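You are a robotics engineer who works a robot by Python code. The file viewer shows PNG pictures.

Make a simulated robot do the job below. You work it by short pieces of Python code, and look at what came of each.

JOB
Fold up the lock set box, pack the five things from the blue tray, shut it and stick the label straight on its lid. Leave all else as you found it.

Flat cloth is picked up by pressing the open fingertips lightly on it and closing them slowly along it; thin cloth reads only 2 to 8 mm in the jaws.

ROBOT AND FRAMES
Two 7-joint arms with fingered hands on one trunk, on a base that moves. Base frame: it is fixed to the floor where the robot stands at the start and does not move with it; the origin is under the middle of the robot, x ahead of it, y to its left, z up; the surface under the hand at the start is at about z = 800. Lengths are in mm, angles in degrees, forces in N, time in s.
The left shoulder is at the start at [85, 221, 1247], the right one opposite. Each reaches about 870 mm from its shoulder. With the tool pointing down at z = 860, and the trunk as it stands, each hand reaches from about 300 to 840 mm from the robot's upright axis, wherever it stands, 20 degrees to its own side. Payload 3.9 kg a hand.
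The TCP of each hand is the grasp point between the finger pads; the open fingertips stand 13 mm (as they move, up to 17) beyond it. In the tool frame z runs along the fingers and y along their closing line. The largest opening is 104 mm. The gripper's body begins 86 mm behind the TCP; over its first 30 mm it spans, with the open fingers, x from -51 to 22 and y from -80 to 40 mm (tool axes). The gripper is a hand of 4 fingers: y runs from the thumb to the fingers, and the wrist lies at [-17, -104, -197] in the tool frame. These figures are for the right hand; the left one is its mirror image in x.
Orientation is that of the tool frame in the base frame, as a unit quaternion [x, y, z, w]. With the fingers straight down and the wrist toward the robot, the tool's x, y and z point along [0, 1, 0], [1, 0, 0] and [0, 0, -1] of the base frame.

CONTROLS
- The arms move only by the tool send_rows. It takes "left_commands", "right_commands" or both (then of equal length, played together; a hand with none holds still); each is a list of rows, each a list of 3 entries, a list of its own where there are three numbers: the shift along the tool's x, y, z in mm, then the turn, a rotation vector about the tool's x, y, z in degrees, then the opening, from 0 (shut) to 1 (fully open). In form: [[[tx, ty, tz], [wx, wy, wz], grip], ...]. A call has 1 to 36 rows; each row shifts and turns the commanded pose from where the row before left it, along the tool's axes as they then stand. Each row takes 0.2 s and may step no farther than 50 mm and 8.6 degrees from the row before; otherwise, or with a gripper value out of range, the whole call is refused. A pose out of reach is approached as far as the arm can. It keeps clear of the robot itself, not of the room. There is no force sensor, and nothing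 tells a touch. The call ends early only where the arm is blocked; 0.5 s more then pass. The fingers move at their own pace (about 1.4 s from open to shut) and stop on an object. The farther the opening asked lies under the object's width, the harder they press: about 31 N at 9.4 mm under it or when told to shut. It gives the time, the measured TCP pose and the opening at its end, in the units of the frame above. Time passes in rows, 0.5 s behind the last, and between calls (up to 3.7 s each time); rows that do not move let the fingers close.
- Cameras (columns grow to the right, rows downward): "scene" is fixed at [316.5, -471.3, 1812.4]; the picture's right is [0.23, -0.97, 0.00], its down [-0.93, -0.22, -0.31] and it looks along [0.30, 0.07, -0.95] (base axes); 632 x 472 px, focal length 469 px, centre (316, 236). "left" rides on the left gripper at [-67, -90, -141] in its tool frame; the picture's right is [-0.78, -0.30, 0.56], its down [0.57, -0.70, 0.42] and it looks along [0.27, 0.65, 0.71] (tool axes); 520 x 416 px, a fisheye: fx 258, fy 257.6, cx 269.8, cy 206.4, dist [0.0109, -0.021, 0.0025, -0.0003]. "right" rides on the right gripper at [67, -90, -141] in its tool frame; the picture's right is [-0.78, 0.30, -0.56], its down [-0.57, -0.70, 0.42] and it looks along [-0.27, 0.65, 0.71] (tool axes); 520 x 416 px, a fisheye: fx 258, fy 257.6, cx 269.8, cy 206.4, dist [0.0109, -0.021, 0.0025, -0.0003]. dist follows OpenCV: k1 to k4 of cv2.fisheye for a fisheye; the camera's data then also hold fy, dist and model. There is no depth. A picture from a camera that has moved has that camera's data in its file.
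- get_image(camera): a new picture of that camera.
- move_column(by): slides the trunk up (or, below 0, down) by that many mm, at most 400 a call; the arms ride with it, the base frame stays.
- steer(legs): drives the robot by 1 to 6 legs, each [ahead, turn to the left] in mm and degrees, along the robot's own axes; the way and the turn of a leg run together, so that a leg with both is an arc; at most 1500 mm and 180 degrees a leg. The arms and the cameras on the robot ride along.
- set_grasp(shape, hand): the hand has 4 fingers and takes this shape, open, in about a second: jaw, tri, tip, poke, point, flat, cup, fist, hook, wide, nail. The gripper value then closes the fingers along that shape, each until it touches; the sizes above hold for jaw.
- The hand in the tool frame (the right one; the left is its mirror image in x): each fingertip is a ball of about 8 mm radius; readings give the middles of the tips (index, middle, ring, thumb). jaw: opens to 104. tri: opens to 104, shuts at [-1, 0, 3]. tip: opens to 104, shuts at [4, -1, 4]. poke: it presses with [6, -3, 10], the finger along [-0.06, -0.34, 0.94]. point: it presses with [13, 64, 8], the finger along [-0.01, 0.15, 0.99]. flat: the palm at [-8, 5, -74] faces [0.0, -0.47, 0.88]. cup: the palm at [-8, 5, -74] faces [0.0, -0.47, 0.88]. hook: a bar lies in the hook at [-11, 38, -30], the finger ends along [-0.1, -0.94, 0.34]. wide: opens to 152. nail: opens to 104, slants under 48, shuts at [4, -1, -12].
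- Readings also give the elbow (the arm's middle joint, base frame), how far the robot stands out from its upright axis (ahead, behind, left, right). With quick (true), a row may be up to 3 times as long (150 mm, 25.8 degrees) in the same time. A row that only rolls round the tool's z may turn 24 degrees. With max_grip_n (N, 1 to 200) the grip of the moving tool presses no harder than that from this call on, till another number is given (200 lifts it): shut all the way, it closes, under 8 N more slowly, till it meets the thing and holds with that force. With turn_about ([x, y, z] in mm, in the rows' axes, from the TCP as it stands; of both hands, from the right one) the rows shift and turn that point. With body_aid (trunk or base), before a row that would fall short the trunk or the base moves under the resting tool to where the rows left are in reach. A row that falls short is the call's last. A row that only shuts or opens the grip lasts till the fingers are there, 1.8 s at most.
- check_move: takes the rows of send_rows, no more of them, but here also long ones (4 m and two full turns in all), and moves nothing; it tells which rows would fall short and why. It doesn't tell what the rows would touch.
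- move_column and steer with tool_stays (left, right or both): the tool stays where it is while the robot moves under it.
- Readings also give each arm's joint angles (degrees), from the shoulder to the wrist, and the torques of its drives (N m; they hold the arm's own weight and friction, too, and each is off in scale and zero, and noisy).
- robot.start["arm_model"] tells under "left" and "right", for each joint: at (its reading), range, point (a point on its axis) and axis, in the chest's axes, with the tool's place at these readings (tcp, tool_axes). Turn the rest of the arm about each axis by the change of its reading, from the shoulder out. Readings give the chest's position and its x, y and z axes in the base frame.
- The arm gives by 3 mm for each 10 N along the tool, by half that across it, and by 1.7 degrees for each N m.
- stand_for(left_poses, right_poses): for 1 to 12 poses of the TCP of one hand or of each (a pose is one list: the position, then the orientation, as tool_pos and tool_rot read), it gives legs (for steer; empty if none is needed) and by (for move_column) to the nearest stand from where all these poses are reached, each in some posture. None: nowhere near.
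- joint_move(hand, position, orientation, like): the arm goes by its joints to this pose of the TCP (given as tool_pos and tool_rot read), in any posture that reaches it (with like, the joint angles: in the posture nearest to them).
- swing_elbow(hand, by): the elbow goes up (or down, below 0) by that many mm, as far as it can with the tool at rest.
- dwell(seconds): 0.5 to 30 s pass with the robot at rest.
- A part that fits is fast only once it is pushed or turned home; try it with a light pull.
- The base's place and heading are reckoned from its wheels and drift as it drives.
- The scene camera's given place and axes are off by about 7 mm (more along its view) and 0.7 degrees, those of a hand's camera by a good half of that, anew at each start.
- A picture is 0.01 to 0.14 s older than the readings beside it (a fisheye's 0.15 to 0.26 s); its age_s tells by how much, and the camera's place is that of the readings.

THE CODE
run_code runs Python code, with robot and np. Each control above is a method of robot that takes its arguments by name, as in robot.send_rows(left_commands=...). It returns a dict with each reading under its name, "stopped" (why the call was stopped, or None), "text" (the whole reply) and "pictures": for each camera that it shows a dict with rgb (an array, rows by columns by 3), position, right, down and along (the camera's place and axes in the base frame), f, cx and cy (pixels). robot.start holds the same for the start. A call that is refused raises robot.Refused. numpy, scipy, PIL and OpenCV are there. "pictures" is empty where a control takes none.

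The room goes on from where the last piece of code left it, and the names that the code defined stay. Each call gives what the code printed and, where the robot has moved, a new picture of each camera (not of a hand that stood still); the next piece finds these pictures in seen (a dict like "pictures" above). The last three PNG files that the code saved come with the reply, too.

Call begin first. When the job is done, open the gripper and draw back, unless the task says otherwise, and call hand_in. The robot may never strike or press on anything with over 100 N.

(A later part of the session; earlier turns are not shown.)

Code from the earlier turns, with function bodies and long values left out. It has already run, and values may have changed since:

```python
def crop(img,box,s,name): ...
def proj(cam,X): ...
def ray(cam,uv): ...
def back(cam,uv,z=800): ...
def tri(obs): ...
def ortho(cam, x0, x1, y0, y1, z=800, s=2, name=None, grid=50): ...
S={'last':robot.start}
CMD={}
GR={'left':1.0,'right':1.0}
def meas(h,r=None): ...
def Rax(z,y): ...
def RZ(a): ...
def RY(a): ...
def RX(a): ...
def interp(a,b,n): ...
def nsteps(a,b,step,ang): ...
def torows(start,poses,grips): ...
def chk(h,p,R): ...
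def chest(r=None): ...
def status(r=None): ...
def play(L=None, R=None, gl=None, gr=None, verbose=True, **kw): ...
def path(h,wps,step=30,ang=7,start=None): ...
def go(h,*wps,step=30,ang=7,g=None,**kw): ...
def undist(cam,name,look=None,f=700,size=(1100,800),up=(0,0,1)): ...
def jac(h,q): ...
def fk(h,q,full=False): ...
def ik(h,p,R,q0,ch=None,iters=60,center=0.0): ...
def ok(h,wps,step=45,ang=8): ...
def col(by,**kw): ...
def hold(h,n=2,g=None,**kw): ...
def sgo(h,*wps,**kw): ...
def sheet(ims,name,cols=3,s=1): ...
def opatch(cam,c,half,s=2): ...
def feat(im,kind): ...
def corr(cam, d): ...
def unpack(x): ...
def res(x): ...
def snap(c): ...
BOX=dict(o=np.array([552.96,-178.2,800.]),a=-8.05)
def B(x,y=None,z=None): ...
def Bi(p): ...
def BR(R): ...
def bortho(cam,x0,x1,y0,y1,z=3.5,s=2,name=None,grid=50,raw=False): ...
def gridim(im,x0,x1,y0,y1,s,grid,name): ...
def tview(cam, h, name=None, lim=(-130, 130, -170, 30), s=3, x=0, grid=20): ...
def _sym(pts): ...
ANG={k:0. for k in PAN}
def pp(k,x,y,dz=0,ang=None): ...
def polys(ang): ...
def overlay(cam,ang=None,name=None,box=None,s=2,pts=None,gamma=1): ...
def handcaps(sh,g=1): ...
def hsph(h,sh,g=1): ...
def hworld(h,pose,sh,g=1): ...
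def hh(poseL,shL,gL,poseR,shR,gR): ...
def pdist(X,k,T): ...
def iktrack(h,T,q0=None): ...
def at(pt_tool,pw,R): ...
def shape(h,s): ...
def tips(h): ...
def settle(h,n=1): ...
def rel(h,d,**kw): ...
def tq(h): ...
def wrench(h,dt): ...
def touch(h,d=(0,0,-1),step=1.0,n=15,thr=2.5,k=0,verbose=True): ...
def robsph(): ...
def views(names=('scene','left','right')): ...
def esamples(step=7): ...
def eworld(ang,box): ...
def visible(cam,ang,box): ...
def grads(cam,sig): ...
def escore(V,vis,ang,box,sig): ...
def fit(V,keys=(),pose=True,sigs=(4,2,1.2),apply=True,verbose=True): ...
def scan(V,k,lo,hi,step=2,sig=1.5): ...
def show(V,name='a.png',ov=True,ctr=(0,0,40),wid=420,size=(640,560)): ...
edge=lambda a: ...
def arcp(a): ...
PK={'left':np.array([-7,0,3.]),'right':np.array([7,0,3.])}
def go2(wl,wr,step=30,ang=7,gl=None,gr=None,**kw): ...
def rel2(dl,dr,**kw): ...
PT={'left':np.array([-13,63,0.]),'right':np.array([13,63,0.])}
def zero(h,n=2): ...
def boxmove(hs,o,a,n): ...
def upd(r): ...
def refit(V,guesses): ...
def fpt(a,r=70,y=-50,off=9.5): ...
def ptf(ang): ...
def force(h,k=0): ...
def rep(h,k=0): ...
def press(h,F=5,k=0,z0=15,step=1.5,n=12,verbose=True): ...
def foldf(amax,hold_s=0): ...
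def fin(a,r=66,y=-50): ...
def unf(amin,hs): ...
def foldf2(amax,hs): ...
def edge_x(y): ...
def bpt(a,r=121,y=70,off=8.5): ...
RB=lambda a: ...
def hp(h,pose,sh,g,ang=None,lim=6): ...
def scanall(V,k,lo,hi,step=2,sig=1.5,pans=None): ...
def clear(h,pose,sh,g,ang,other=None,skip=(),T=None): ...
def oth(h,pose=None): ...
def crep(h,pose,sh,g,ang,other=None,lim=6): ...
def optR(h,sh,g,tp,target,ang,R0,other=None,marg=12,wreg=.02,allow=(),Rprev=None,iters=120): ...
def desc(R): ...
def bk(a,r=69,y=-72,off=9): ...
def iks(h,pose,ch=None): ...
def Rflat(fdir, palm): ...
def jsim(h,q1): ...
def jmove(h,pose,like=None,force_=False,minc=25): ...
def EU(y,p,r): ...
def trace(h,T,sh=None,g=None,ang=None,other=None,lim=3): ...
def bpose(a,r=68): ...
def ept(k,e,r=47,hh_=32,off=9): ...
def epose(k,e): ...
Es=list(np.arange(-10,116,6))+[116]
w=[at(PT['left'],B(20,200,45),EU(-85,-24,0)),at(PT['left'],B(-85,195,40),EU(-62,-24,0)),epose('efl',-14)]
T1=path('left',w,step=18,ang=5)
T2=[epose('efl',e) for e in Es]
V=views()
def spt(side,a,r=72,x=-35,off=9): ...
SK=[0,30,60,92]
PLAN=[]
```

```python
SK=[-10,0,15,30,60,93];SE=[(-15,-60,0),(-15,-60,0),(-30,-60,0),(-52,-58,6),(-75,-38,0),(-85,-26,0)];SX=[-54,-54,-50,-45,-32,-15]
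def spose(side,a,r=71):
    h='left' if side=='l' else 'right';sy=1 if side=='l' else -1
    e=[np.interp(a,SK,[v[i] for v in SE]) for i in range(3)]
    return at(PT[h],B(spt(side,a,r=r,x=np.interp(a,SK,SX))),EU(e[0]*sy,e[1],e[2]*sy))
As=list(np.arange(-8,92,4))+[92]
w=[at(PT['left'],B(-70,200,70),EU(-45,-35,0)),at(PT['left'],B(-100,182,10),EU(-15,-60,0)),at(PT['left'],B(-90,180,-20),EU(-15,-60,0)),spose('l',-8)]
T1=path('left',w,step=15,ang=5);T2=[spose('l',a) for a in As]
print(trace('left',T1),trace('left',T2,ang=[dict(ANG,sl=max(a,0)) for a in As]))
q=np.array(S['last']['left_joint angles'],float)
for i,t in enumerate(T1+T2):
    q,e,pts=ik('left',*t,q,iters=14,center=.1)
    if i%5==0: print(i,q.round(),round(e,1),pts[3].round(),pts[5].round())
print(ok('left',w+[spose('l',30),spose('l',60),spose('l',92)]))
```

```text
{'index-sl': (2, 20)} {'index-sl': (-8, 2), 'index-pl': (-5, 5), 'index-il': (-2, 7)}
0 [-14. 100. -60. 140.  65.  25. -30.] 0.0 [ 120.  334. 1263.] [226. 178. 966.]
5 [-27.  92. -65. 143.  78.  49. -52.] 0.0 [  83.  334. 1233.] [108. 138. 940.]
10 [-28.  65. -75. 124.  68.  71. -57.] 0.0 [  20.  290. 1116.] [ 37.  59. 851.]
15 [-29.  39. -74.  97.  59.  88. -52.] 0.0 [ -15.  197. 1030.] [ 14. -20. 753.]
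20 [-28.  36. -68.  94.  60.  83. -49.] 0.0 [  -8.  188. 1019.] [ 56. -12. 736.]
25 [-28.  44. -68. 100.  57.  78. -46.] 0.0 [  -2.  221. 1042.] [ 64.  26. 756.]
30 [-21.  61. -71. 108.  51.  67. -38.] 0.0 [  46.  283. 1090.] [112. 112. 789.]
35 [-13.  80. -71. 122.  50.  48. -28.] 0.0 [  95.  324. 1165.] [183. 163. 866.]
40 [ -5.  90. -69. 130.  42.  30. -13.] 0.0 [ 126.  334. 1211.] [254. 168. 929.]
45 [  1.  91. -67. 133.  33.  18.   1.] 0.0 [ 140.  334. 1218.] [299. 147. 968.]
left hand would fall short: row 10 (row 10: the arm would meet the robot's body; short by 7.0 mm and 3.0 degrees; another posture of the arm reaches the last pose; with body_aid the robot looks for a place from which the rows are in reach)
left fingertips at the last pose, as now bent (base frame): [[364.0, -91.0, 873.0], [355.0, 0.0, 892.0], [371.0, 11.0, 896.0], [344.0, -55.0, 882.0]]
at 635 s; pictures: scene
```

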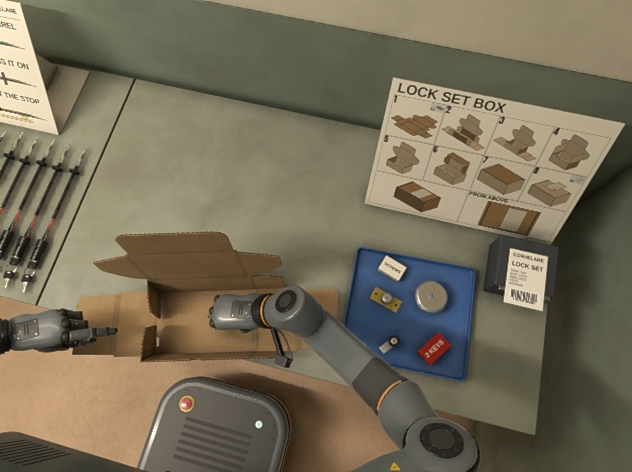

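```python
SK=[-10,0,15,30,45,60,93];SE=[(-70,-58,0),(-70,-58,0),(-70,-58,0),(-72,-58,0),(-75,-50,0),(-78,-40,0),(-85,-26,0)];SX=[-35,-35,-35,-30,-25,-20,-10];SRR=[158,158,152,125,71,71,71]
def spose(side,a):
    h='left' if side=='l' else 'right';sy=1 if side=='l' else -1
    e=[np.interp(a,SK,[v[i] for v in SE]) for i in range(3)]
    return at(PT[h],B(spt(side,a,r=np.interp(a,SK,SRR),x=np.interp(a,SK,SX))),EU(e[0]*sy,e[1],e[2]*sy))
As=list(np.arange(-4,50,2))+list(np.arange(50,92,4))+[92]
w=[at(PT['left'],B(-45,290,70),EU(-70,-45,0)),at(PT['left'],B(-48,305,10),EU(-70,-58,0)),at(PT['left'],B(-46,300,-20),EU(-70,-58,0)),spose('l',-4)]
T1=path('left',w,step=15,ang=5);T2=[spose('l',a) for a in As]
print(trace('left',T1),trace('left',T2,ang=[dict(ANG,sl=max(a,0)) for a in As]))
q=np.array(S['last']['left_joint angles'],float)
for i,t in enumerate(T1+T2):
    q,e,pts=ik('left',*t,q,iters=14,center=.1)
    if i%8==0: print(i,q.round(),round(e,1),pts[3].round(),pts[5].round())
print(ok('left',w+[spose('l',30),spose('l',60),spose('l',92)]))
```

```text
{'index-il': (3, 18)} {'index-il': (-8, 2), 'index-pl': (-1, 22), 'index-sl': (0, 38)}
0 [-10. 100. -65. 135.  49.  28. -16.] 0.0 [ 124.  334. 1264.] [240. 198. 961.]
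8 [-15.  89. -74. 106.  34.  70.  -8.] 0.0 [  99.  333. 1210.] [163. 301. 867.]
16 [-10.  62. -74.  73.  27.  84.  -1.] 0.0 [  90.  287. 1084.] [169. 295. 743.]
24 [-13.  67. -70.  85.  26.  77.  -2.] 0.0 [  84.  300. 1106.] [182. 274. 771.]
32 [-15.  73. -67.  96.  27.  72.  -3.] 0.0 [  85.  313. 1135.] [194. 254. 808.]
40 [-12.  76. -67. 106.  28.  59.  -4.] 0.0 [  96.  318. 1144.] [223. 213. 835.]
48 [-10.  83. -65. 119.  30.  39.  -3.] 0.0 [ 110.  328. 1179.] [256. 185. 894.]
56 [ -2.  89. -62. 130.  21.  18.  12.] 0.0 [ 134.  333. 1208.] [310. 146. 971.]
every row is in reach
left fingertips at the last pose, as now bent (base frame): [[369.0, -90.0, 873.0], [361.0, 1.0, 892.0], [377.0, 12.0, 896.0], [349.0, -53.0, 881.0]]
at 635 s; pictures: scene
```

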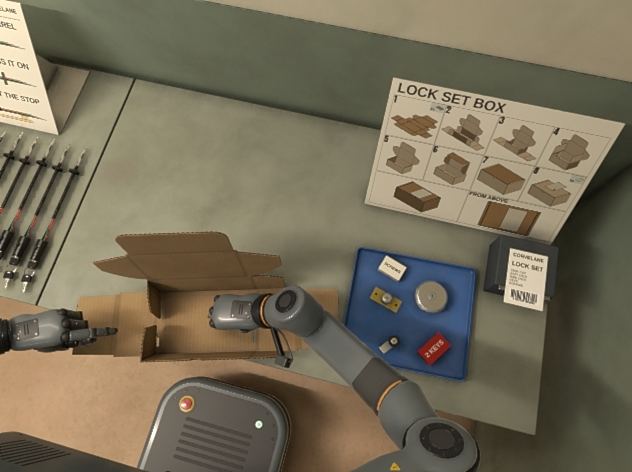

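```python
play(L=T1,verbose=False);print(tips('left')[0])
play(L=[spose('l',a) for a in np.arange(-2,51,2)],verbose=False);rep('right')
V=views();ANG.update(sl=50,pl=0,il=0);scanall(V,'sl',30,65,pans=['sl','il']);fit(V,['sl','il','f','b']);show(V,'b.png',ctr=(0,110,50),size=(520,460),wid=400)
```

```text
[-34.27 265.62 -17.49]
r [-10.61 -41.97   7.36] e [ 0.27 -1.28  5.24] tip [-17.02 -39.64   8.91] [7.1, 1.5, 4.3] F [-0.3  -2.61 12.61]
scan sl [(0.67, 52), (0.67, 50), (0.61, 48), (0.58, 54)]
fit [ 408.5 -197.6  800. ] 15.2 {'sl': 51.9, 'il': -2.0, 'f': 75.2, 'b': 83.9} score 0.65
at 646 s; pictures: scene, left, b.png
```

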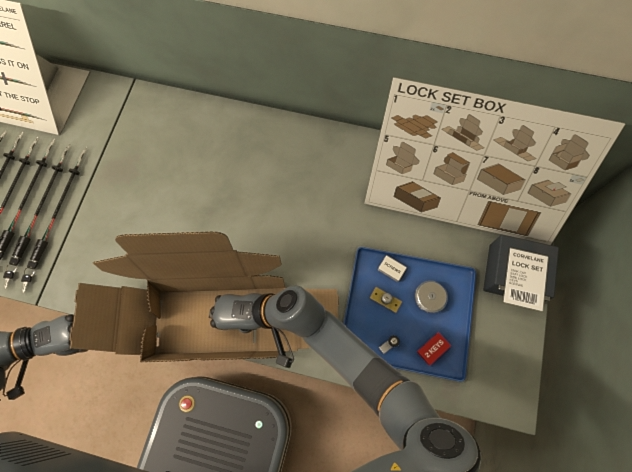

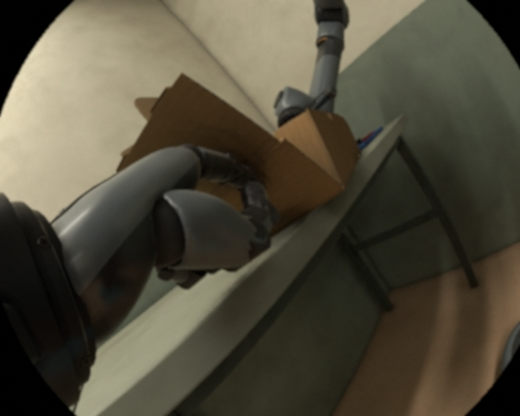

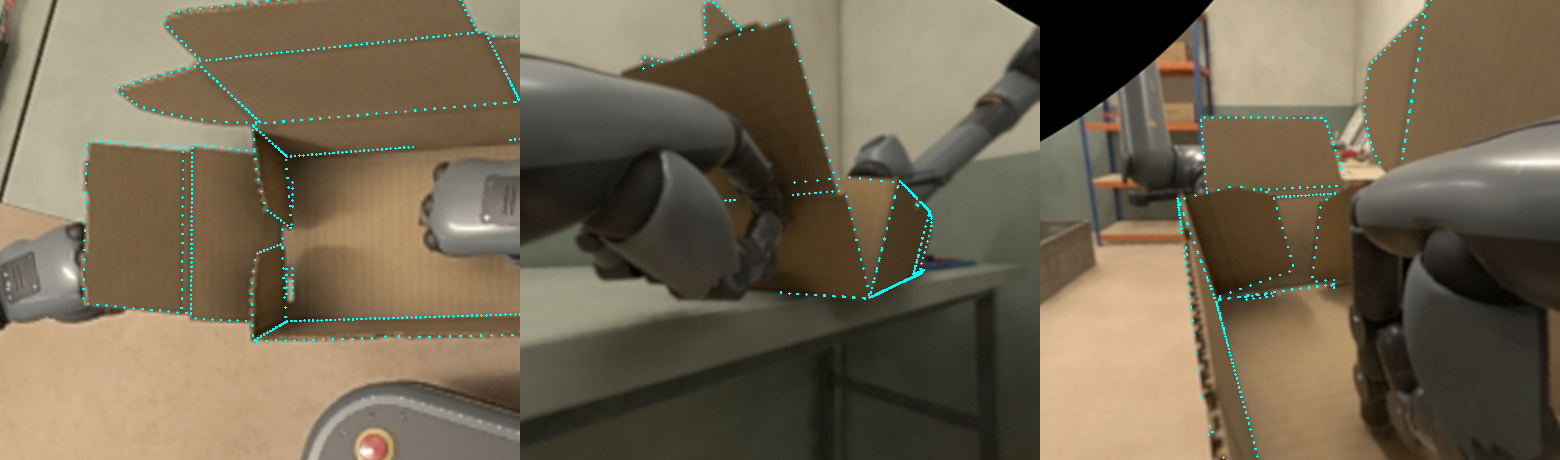

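```python
ANG.update(il=0)
play(L=[spose('l',a) for a in list(np.arange(54,90,4))+[90]],verbose=False);rep('right')
V=views();ANG.update(sl=90);fit(V,['sl','il','f','b','efl','ebl']);show(V,'a.png',ctr=(0,90,60),size=(520,460),wid=400)
upd(robot.dwell(seconds=25))
def iang(side,g,s=90): return dict(ANG,**{'s'+side:s,'p'+side:g/2,'i'+side:g/2})
def ipt(side,g,r=52,x=-10,off=9,s=90):
    sy=1 if side=='l' else -1
    return pp('i'+side,x,sy*(199.5+r),-off,iang(side,g,s))
def ipose(side,g,r=52):
    h='left' if side=='l' else 'right';sy=1 if side=='l' else -1
    return at(PT[h],B(ipt(side,g,r=r)),EU(-85*sy,np.interp(g,[0,50,110],[-26,-15,8]),0))
Gs=list(np.arange(0,111,5));T2=[ipose('l',g) for g in Gs]
print(trace('left',T2,ang=[iang('l',g) for g in Gs]),iktrack('left',path('left',[T2[0]])+T2))
print([hp('right',CMD['right'],'poke',1,iang('l',g),lim=15) for g in (70,90,110)])
```

```text
r [-10.29 -42.11   7.36] e [ 0.22 -1.47  5.24] tip [-16.54 -40.66   9.35] [6.8, 1.0, 3.7] F [ 0.47 -2.51 11.44]
fit [ 408.   -197.35  800.  ] 15.28 {'sl': 91.2, 'il': 3.3, 'f': 75.5, 'b': 83.7, 'efl': 94.7, 'ebl': 97.3} score 0.66
{'index-il': (-1, 0)} (np.float64(21.5), 1, [103, 68, -146, 140, 5, -19, 73], array([ 339.,  229., 1348.]))
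[['index-base:-6', 'thumb-base:13', 'index-table:-3'], ['index-base:-6', 'thumb-base:13', 'index-table:-3'], ['index-base:-6', 'thumb-base:13', 'index-table:-3']]
at 673 s; pictures: scene, left, a.png
```

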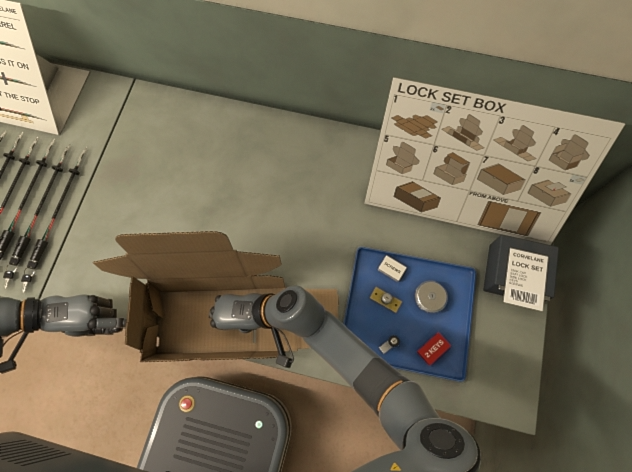

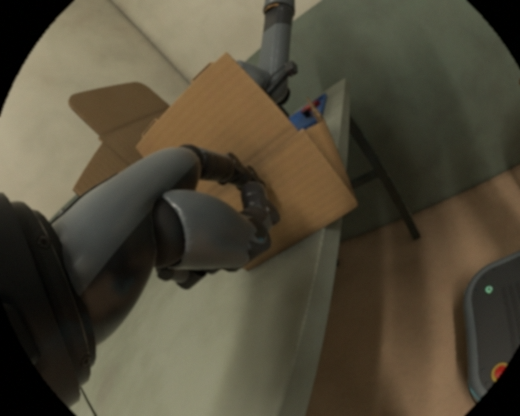

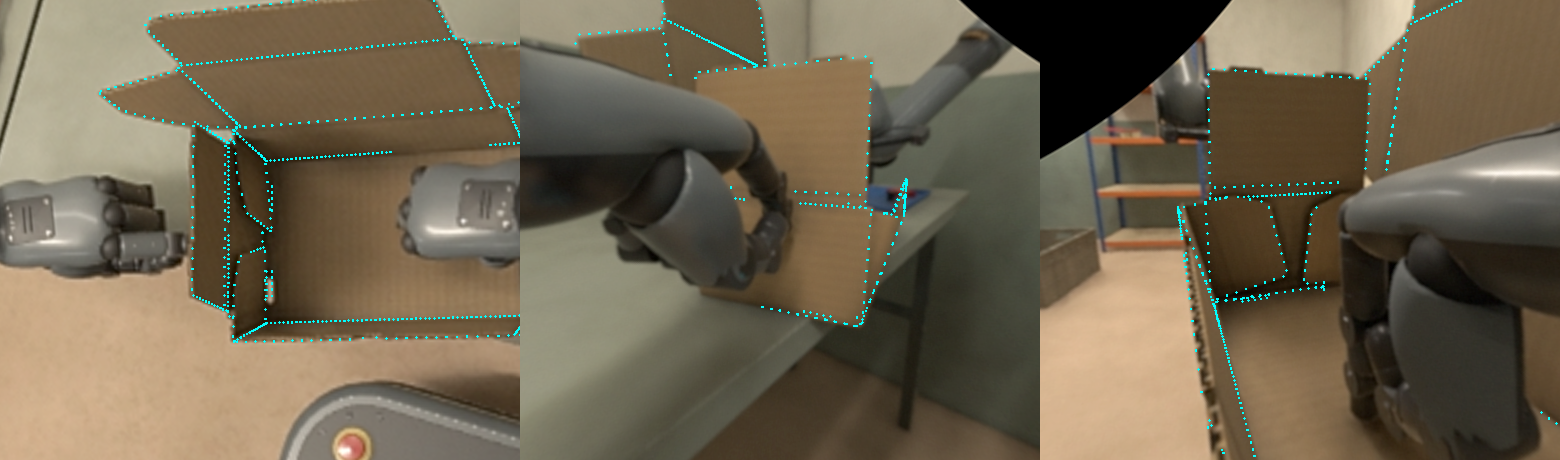

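```python
col(170,tool_stays='both');rep('right');print(tips('left')[0])
ANG.update(il=0,sl=90)
Gs=list(np.arange(0,101,4));T2=[ipose('l',g) for g in Gs];T1=path('left',[T2[0]],step=10)
res_=iktrack('left',T1+T2);print(res_)
if res_[0]<2:
    play(L=T1+T2[:16],verbose=False);rep('right')
    V=views();ANG.update(iang('l',60));fit(V,['sl','il','f','b','efl','ebl']);show(V,'a.png',ctr=(0,70,70),size=(520,460),wid=350)
```

```text
left p [359.1 -30.9 843.6] err [-0.36 -0.6  -0.53] aerr [-0.23 -0.19  0.07] gap 95.9 q [11, 63, -84, 96, 28, 29, 0]
right p [ 410.3 -242.   812.5] err [ 0.69 -1.07  5.14] aerr [0.46 0.17 0.14] gap 0.0 q [30, 39, -86, 64, -32, 39, 51]
t 676.4 stopped None
r [ -9.94 -42.47   7.36] e [ 0.39 -1.21  5.14] tip [-16.   -40.73   9.25] [6.8, 1.0, 3.7] F [ 0.84 -4.42 14.9 ]
[-11.12 117.59  72.52]
(np.float64(0.0), 24, [24, 62, -84, 119, 23, -30, 16], array([ 228.,  274., 1272.]))
r [ -9.94 -42.47   7.36] e [ 0.37 -0.9   5.14] tip [-16.03 -40.44   9.24] [6.8, 1.0, 3.7] F [ 1.25 -3.91 14.01]
fit [ 407. -197.  800.] 15.16 {'sl': 91.8, 'il': 25.4, 'f': 76.3, 'b': 83.0, 'efl': 95.0, 'ebl': 104.8} score 0.63
at 682 s; pictures: scene, left, a.png
```

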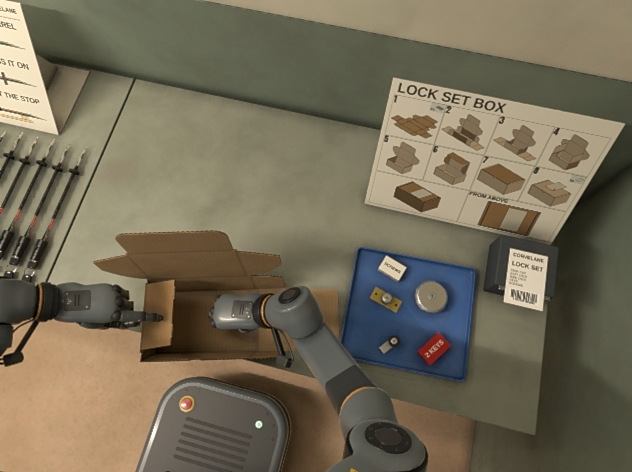

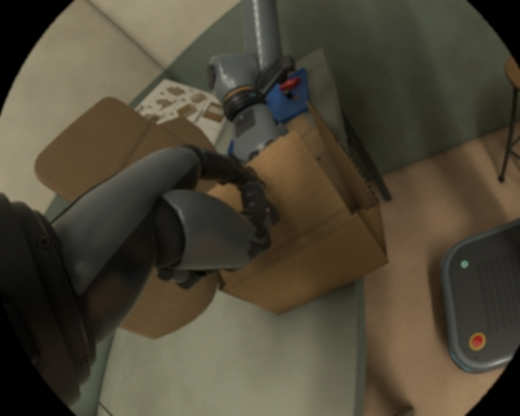

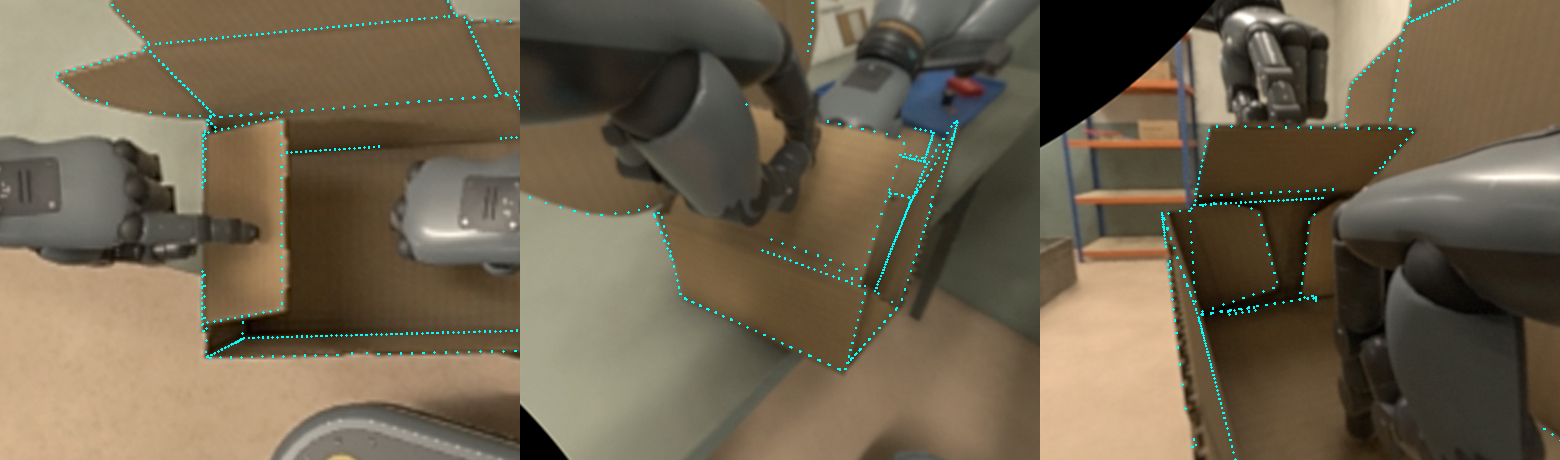

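```python
play(L=[ipose('l',g) for g in np.arange(64,109,4)],verbose=False);rep('right');print(tips('left')[0],ipt('l',108))
V=views();ANG.update(iang('l',105));fit(V,['sl','il','pl','f','b']);show(V,'a.png',ctr=(0,70,70),size=(520,460),wid=300)
```

```text
r [ -8.97 -43.09   7.36] e [ 0.37 -0.89  5.14] tip [-15.07 -41.06   9.25] [6.8, 1.0, 3.7] F [ 1.42 -3.43 13.78]
[-11.42  47.19  82.65] [-10.    49.59  82.39]
fit [ 406.8 -196.5  800. ] 14.78 {'sl': 90.8, 'il': 44.9, 'pl': 55.1, 'f': 77.0, 'b': 83.5} score 0.61
at 685 s; pictures: scene, left, a.png
```

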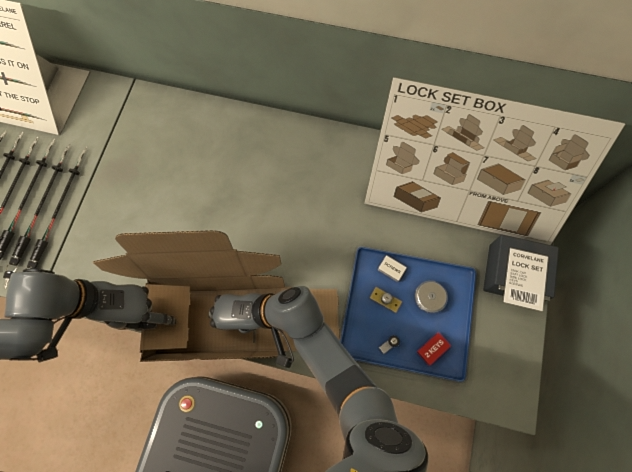

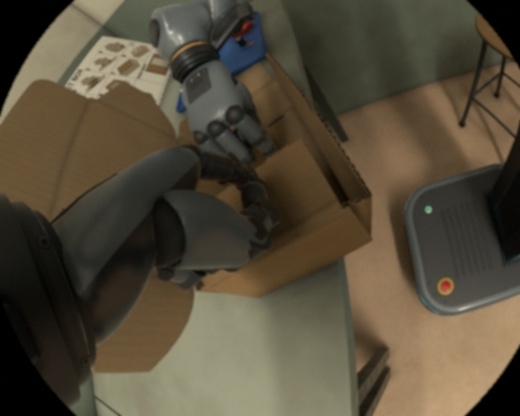

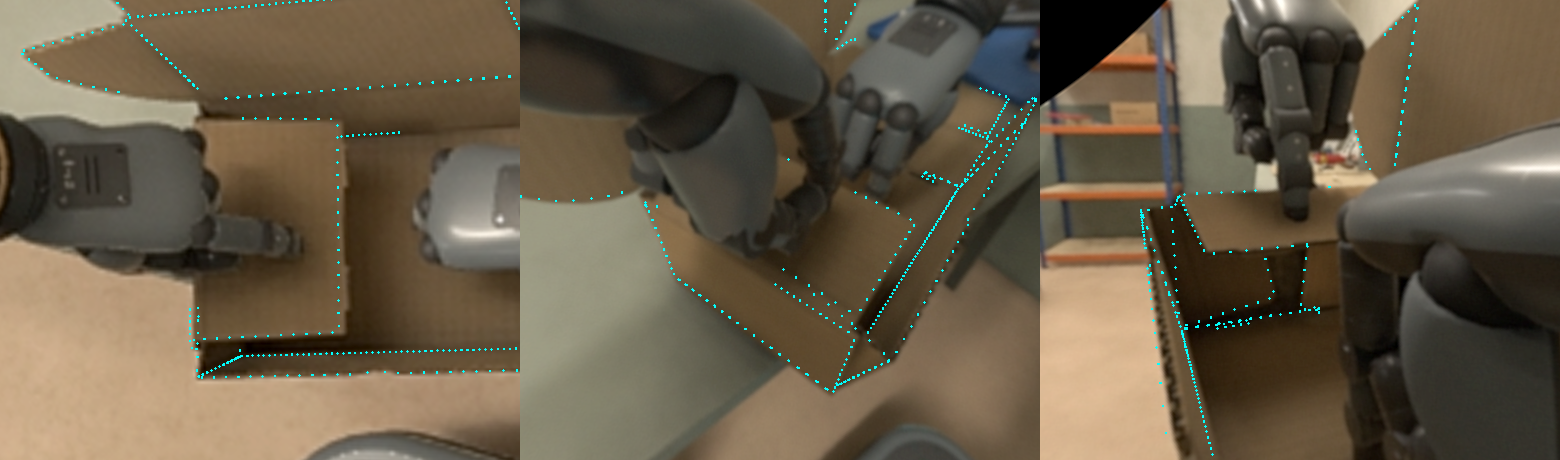

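```python
upd(robot.dwell(seconds=25))
play(L=[ipose('l',g) for g in np.arange(100,50,-8)]+path('left',[at(PT['left'],B(-10,110,160),EU(-85,-15,0)),at(PT['left'],B(-25,150,185),EU(-85,-15,0))],step=12,start=ipose('l',52)),verbose=False)
shape('left','jaw');hold('left',3,g=.8,verbose=False)
V=views();ANG.update(sl=72,pl=40,il=40);fit(V,['sl','il','pl','f','b'],sigs=(6,3,1.5));show(V,'a.png',ctr=(0,70,70),size=(520,460),wid=300);print(S['last']['left_fingertips'])
```

```text
fit [ 400.43 -200.81  800.  ] 14.55 {'sl': 70.7, 'il': 34.2, 'pl': 40.6, 'f': 83.0, 'b': 81.9} score 0.67
[[-10.8, 49.2, 3.9], [10.9, 50.1, 4.1], [33.8, 48.8, 0.0], [0.3, -50.6, 3.1]]
at 716 s; pictures: scene, left, a.png
```

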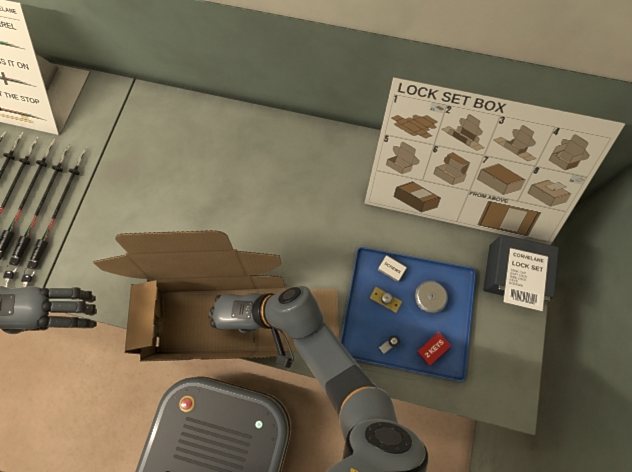

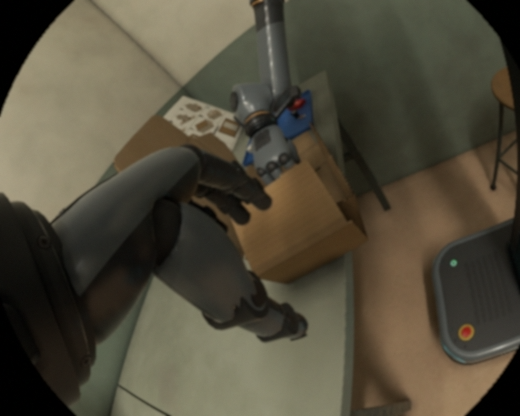

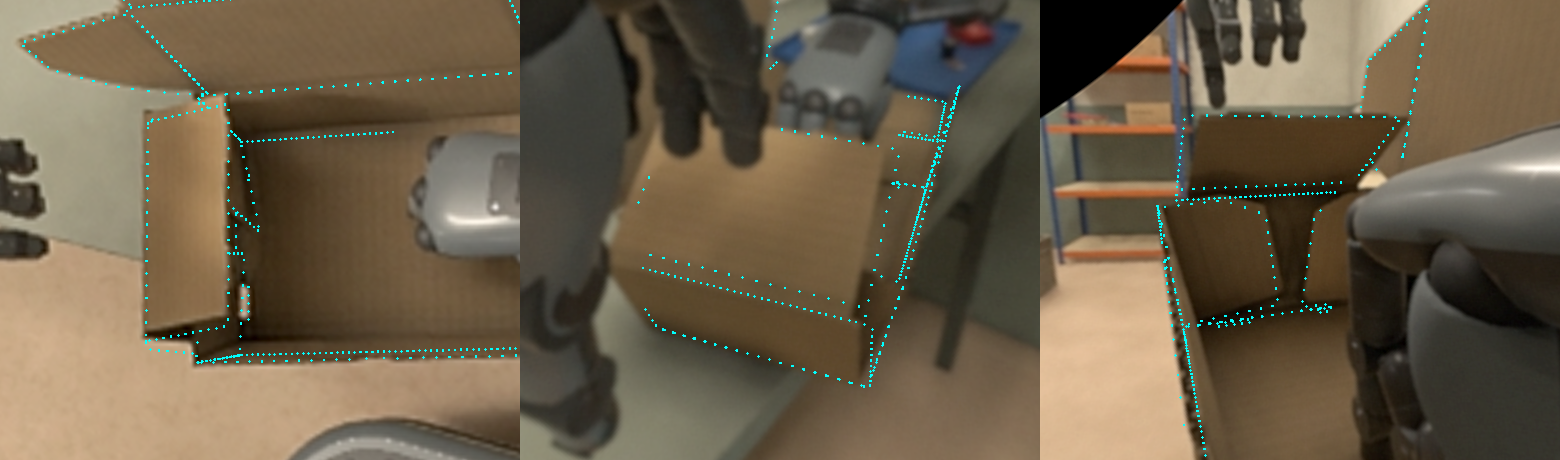

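```python
BOX.update(o=np.array([407.,-197,800]),a=15.0);ANG.update(f=76,b=83.5);fit(V,['sl','il','pl','f','b'],pose=False,sigs=(3,1.5));fit(V,['sl','il','pl','f','b'],sigs=(1.5,))
def jmid(h,g): return np.array([11 if h=='left' else -11,7.5+53*g,4.])
def jth(g): return np.array([0,-8-52.5*g,3.])
def jawpose(side,F,Tm,x=0,yaw=90):
    # F,Tm: (|y|,z) of middle fingertip and thumb tip
    h='left' if side=='l' else 'right';sy=1 if side=='l' else -1
    F=np.array(F,float);Tm=np.array(Tm,float);d=F-Tm;g=np.clip((np.linalg.norm(d)-15.5)/105.5,0,1);pit=-np.degrees(np.arctan2(d[1],-d[0]))
    return at(jmid(h,g),B(x,sy*F[0],F[1]),EU(-sy*yaw,pit,0)),float(g)
def rollplan(side,s0,g0):
    K=[]
    def F(g,r=52,s=90,off=9):
        p=ipt(side,g,r=r,x=0,off=off,s=s);return np.array([abs(p[1]),p[2]])
    dirn=lambda a,L:L*np.array([np.cos(np.radians(a)),-np.sin(np.radians(a))])
    f=F(g0,s=s0,off=24);K.append((f,f+dirn(25,100),s0,g0))
    f=F(g0,s=s0);K.append((f,f+dirn(25,100),s0,g0))
    f=F((g0+95)/2,s=(s0+90)/2);K.append((f,f+dirn(25,100),(s0+90)/2,(g0+95)/2))
    f=F(95);K.append((f,f+dirn(25,100),90,95))
    for g,zt in ((100,66),(112,64),(124,61),(136,58),(148,55),(158,52),(166,49),(174,46)):
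        K.append((F(g),np.array([118.,zt]),90,g))
    return K
K=rollplan('l',ANG['sl'],ANG['pl']+ANG['il'])
for f,t,s_,g in K:
    pose,gg=jawpose('l',f,t);print(g,round(gg,2),desc(pose[1]),crep('left',pose,'jaw',gg,iang('l',g,s_),oth('left'),lim=4))
print(iktrack('left',path('left',[jawpose('l',f,t)[0] for f,t,_,_ in K])))
```

```text
fit [ 407. -197.  800.] 15.0 {'sl': 71.4, 'il': 35.3, 'pl': 38.5, 'f': 76.9, 'b': 83.5} score 0.66
fit [ 407.   -197.38  800.  ] 14.85 {'sl': 71.2, 'il': 34.4, 'pl': 39.4, 'f': 77.3, 'b': 83.7} score 0.66
73.8125 0.8 [-90. -25.   0.] []
73.8125 0.8 [-90. -25.   0.] ['index-il:0', 'middle-il:-0', 'ring-il:4']
84.40625 0.8 [-90. -25.   0.] ['index-il:-0', 'middle-il:-1', 'ring-il:3']
95 0.8 [-90. -25.   0.] ['index-il:-1', 'middle-il:-1', 'ring-il:3']
100 0.54 [-90. -19.   0.] ['thumb-sl:1', 'index-il:-1', 'middle-il:-1', 'ring-il:3']
112 0.51 [-90. -12.   0.] ['thumb-sl:1', 'index-il:-1', 'middle-il:-1', 'ring-il:3']
124 0.47 [-90.  -6.   0.] ['thumb-sl:1', 'index-il:-1', 'middle-il:-1', 'ring-il:3']
136 0.42 [-90.   1.   0.] ['thumb-sl:1', 'index-il:-1', 'middle-il:-1', 'ring-il:2']
148 0.36 [-90.   8.   0.] ['thumb-sl:1', 'thumb-pl:3', 'index-il:-1', 'middle-il:-1', 'ring-il:2']
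158 0.29 [-90.  13.  -0.] ['thumb-sl:0', 'thumb-pl:2', 'index-il:-1', 'middle-il:-1', 'ring-il:2']
166 0.24 [-90.  16.   0.] ['ring-ebl:3', 'thumb-sl:-0', 'thumb-pl:1', 'index-il:-1', 'middle-il:-1', 'ring-il:1']
174 0.17 [-90.  19.   0.] ['index-efl:4', 'middle-ebl:0', 'ring-ebl:-3', 'thumb-sl:-1', 'thumb-pl:1', 'index-il:-1', 'middle-il:-1', 'ring-il:1']
(np.float64(0.0), 19, [30, 47, -89, 109, 30, -46, 11], array([ 269.,  220., 1234.]))
at 716 s; pictures: none, as the robot has not moved
```

```python
def rollplan(side,s0,g0):
    K=[]
    def F(g,r=52,s=90,off=9):
        p=ipt(side,g,r=r,x=0,off=off,s=s);return np.array([abs(p[1]),p[2]])
    dirn=lambda a,L:L*np.array([np.cos(np.radians(a)),-np.sin(np.radians(a))])
    f=F(g0,s=s0,off=24);K.append((f,f+dirn(25,100),s0,g0))
    f=F(g0,s=s0);K.append((f,f+dirn(25,100),s0,g0))
    f=F((g0+95)/2,s=(s0+90)/2);K.append((f,f+dirn(25,100),(s0+90)/2,(g0+95)/2))
    f=F(95);K.append((f,f+dirn(25,100),90,95))
    for g,zt in ((100,66),(112,63),(124,59),(136,55),(148,50),(158,45),(166,42),(174,40)):
        K.append((F(g),np.array([117.5,zt]),90,g))
    return K
K=rollplan('l',ANG['sl'],ANG['pl']+ANG['il'])
def runK(side,Ks):
    h='left' if side=='l' else 'right'
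    for f,t,_,_ in Ks:
        pose,gg=jawpose(side,f,t);T=path(h,[pose],step=7,ang=3);n=len(T)
        if abs(gg-GR[h])<.03: gs=[GR[h]]*n
        elif abs(gg-GR[h])/n>.035: gs=list(np.linspace(GR[h],gg,n+1)[1:])
        else: gs=[gg]*n
        play(**({'L':T,'gl':gs} if h=='left' else {'R':T,'gr':gs}),verbose=False,max_grip_n=15)
    tp=tips(h);print('tips',tp[1],tp[3],'want',f,t,'gap',S['last'][h+'_finger_gap'])
go('left',jawpose('l',*K[0][:2])[0],step=12,verbose=False)
runK('l',K[1:5]);runK('l',K[5:9]);rep('right')
V=views();ANG.update(iang('l',146));fit(V,['sl','il','pl','f','b'],pose=False,sigs=(3,1.5));show(V,'a.png',ctr=(0,70,50),size=(520,460),wid=300)
```

```text
tips [-0.97 46.58 89.82] [-11.32 114.27  66.98] want [49.4  90.18] [117.5  66. ] gap 55.8
tips [-0.95 58.75 56.16] [-12.   117.97  57.27] want [65.42 48.08] [117.5  50. ] gap 43.8
r [ -8.65 -42.77   7.36] e [ 0.37 -1.72  5.54] tip [-14.75 -41.6    9.64] [6.8, 1.0, 3.7] F [ 2.3  -3.   13.08]
fit [ 407.   -197.38  800.  ] 14.85 {'sl': 89.6, 'il': 64.8, 'pl': 70.0, 'f': 78.2, 'b': 82.4} score 0.61
at 726 s; pictures: scene, left, a.png
```

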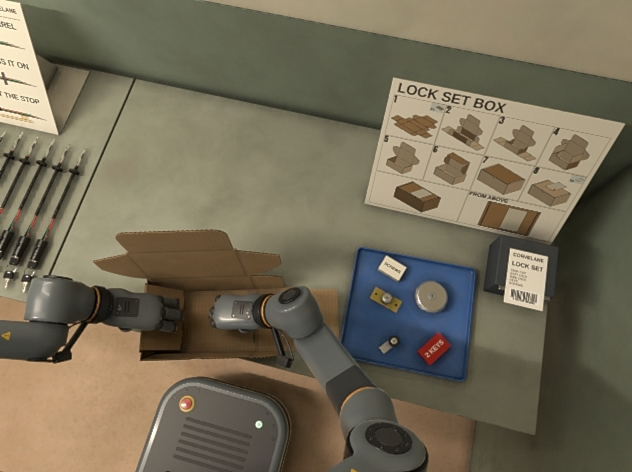

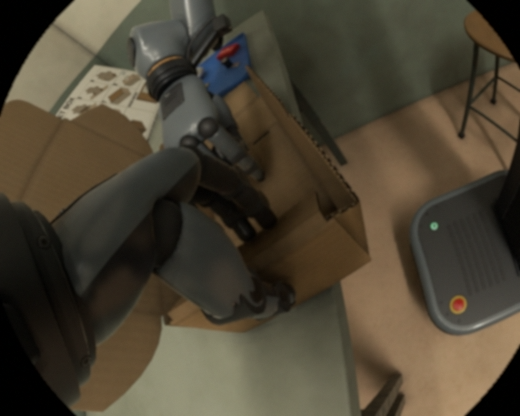

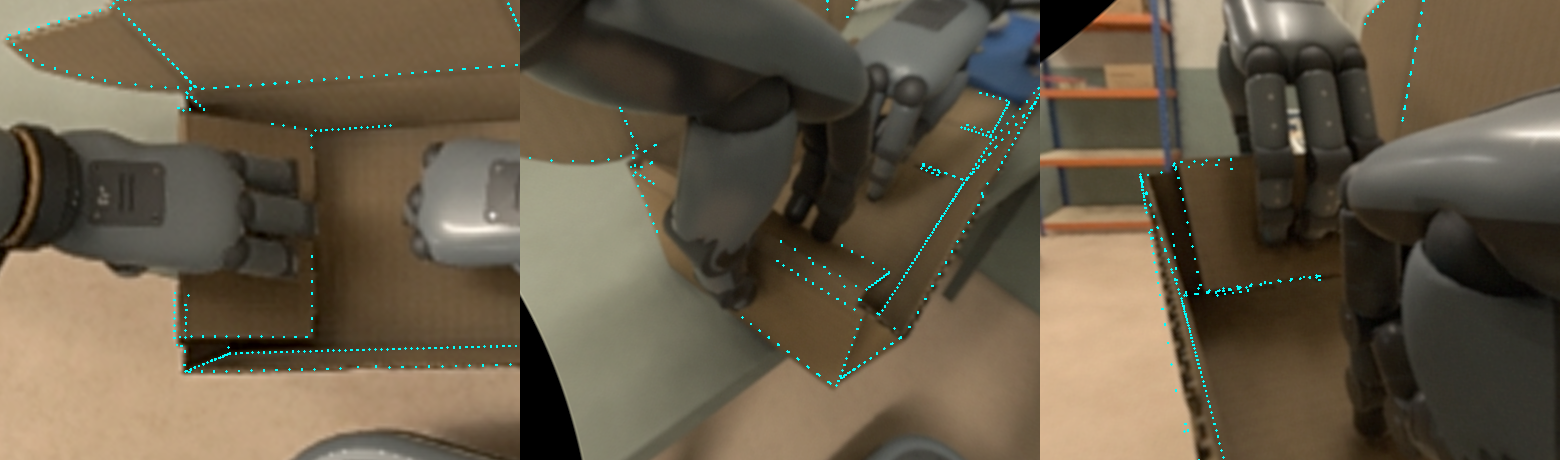

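```python
runK('l',K[9:]);rep('right')
V=views();ANG.update(iang('l',168));fit(V,['sl','il','pl','f','b'],pose=False,sigs=(3,1.5));show(V,'a.png',ctr=(0,90,40),size=(520,460),wid=250)
runK('l',[(np.array([96.,36]),np.array([116.,38]),90,180)]);hold('left',2,g=0.0,verbose=False);hold('left',3,verbose=False);print(tips('left'),S['last']['left_finger_gap'])
V=views();ANG.update(iang('l',178));fit(V,['sl','il','pl','f','b'],pose=False,sigs=(3,1.5));show(V,'b.png',ctr=(0,90,40),size=(520,460),wid=250,ov=False)
```

```text
tips [ 0.73 58.39 45.43] [-11.4  121.41  53.21] want [85.92 34.84] [117.5  40. ] gap 46.9
r [ -8.65 -42.77   7.36] e [ 1.33 -0.42  4.24] tip [-14.04 -37.67   9.21] [7.4, 3.7, 3.6] F [ 1.94  0.07 12.06]
fit [ 407.   -197.38  800.  ] 14.85 {'sl': 87.0, 'il': 109.1, 'pl': 54.8, 'f': 77.5, 'b': 83.5} score 0.57
tips [ 0.38 59.61 42.81] [-11.13 122.68  48.3 ] want [96. 36.] [116.  38.] gap 47.5
[[-20.44  62.49  43.24]
 [  0.36  59.9   42.95]
 [ 20.73  63.21  47.45]
 [-11.55 122.68  48.37]] 47.7
fit [ 407.   -197.38  800.  ] 14.85 {'sl': 86.4, 'il': 108.9, 'pl': 45.1, 'f': 77.9, 'b': 83.5} score 0.55
at 730 s; pictures: scene, left, a.png, b.png
```

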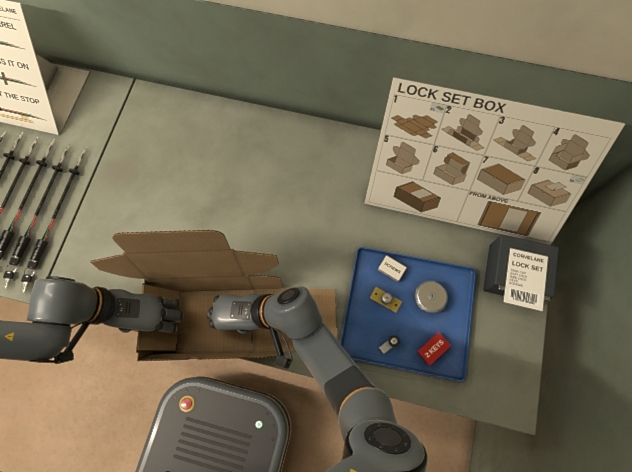

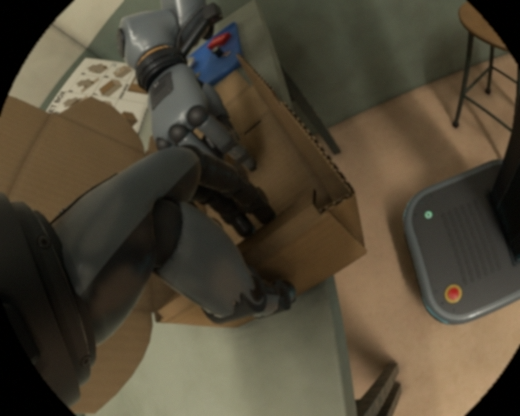

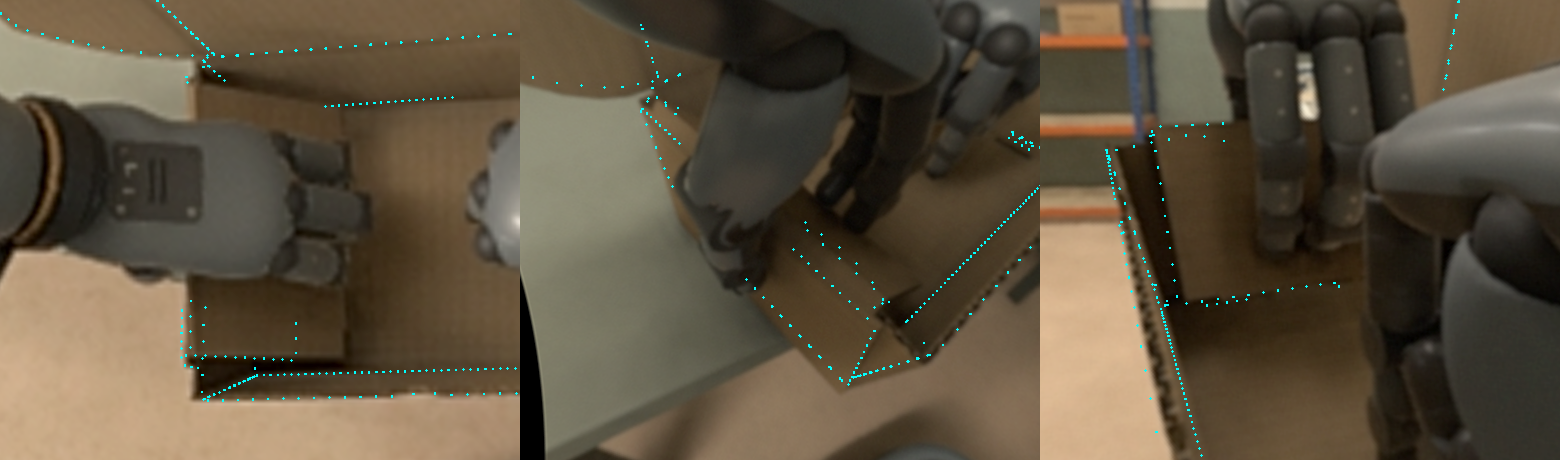

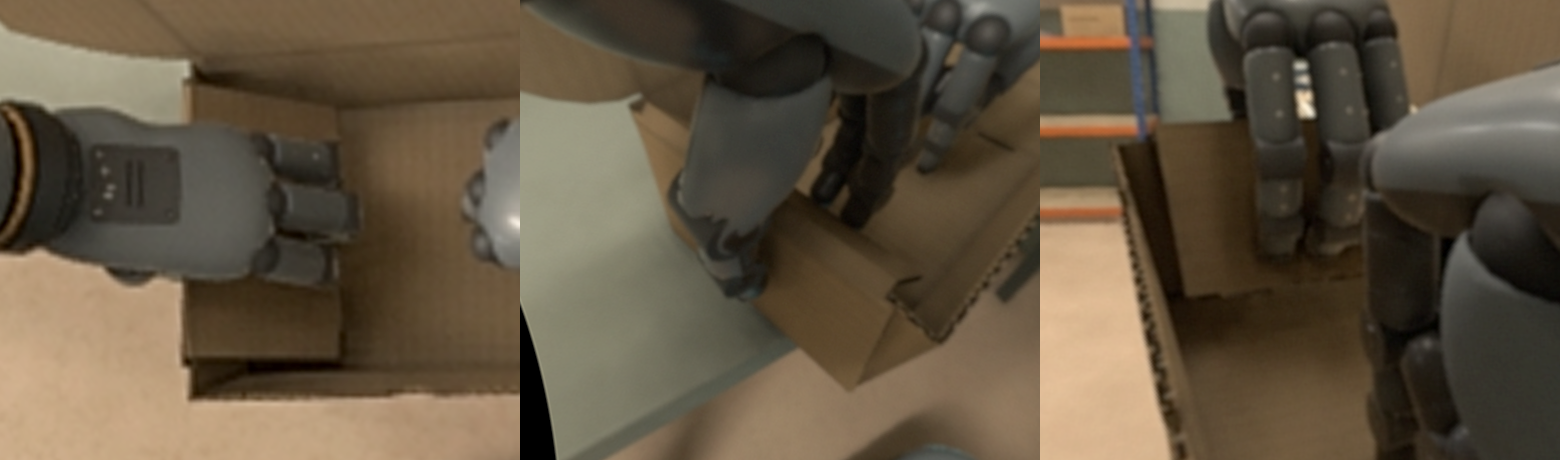

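```python
print(S['last']['left_fingertips'],desc(meas('left')[1]),desc(CMD['left'][1]),meas('left')[0]-CMD['left'][0])
BOX['o']=B(0,4,0);ANG.update(iang('l',140));fit(V,['sl','il','pl','f','b'],sigs=(2,1.2))
def zoom(c,ctr,wid,size=(700,600),gam=.6,up=(0,0,1)):
    d=np.linalg.norm(c['position']-B(ctr));u=undist(c,None,B(ctr),f=size[0]/wid*d,size=size,up=up);S['z']=u
    return (255*(u['rgb']/255.)**gam).astype(np.uint8)
sheet([zoom(V[1],(-50,95,70),110),zoom(V[2],(-45,90,50),130)],'a.png',2)
```

```text
[[-9.6, 33.4, 3.9], [11.2, 36.0, 4.2], [31.6, 32.4, 0.1], [-0.7, -27.0, 2.8]] [-90.   4.   0.] [-90.   6.   0.] [ 2.64 -9.45  8.44]
fit [ 404.97 -192.36  800.  ] 14.71 {'sl': 89.8, 'il': 70.6, 'pl': 68.4, 'f': 78.8, 'b': 82.5} score 0.58
at 730 s; pictures: a.png
```

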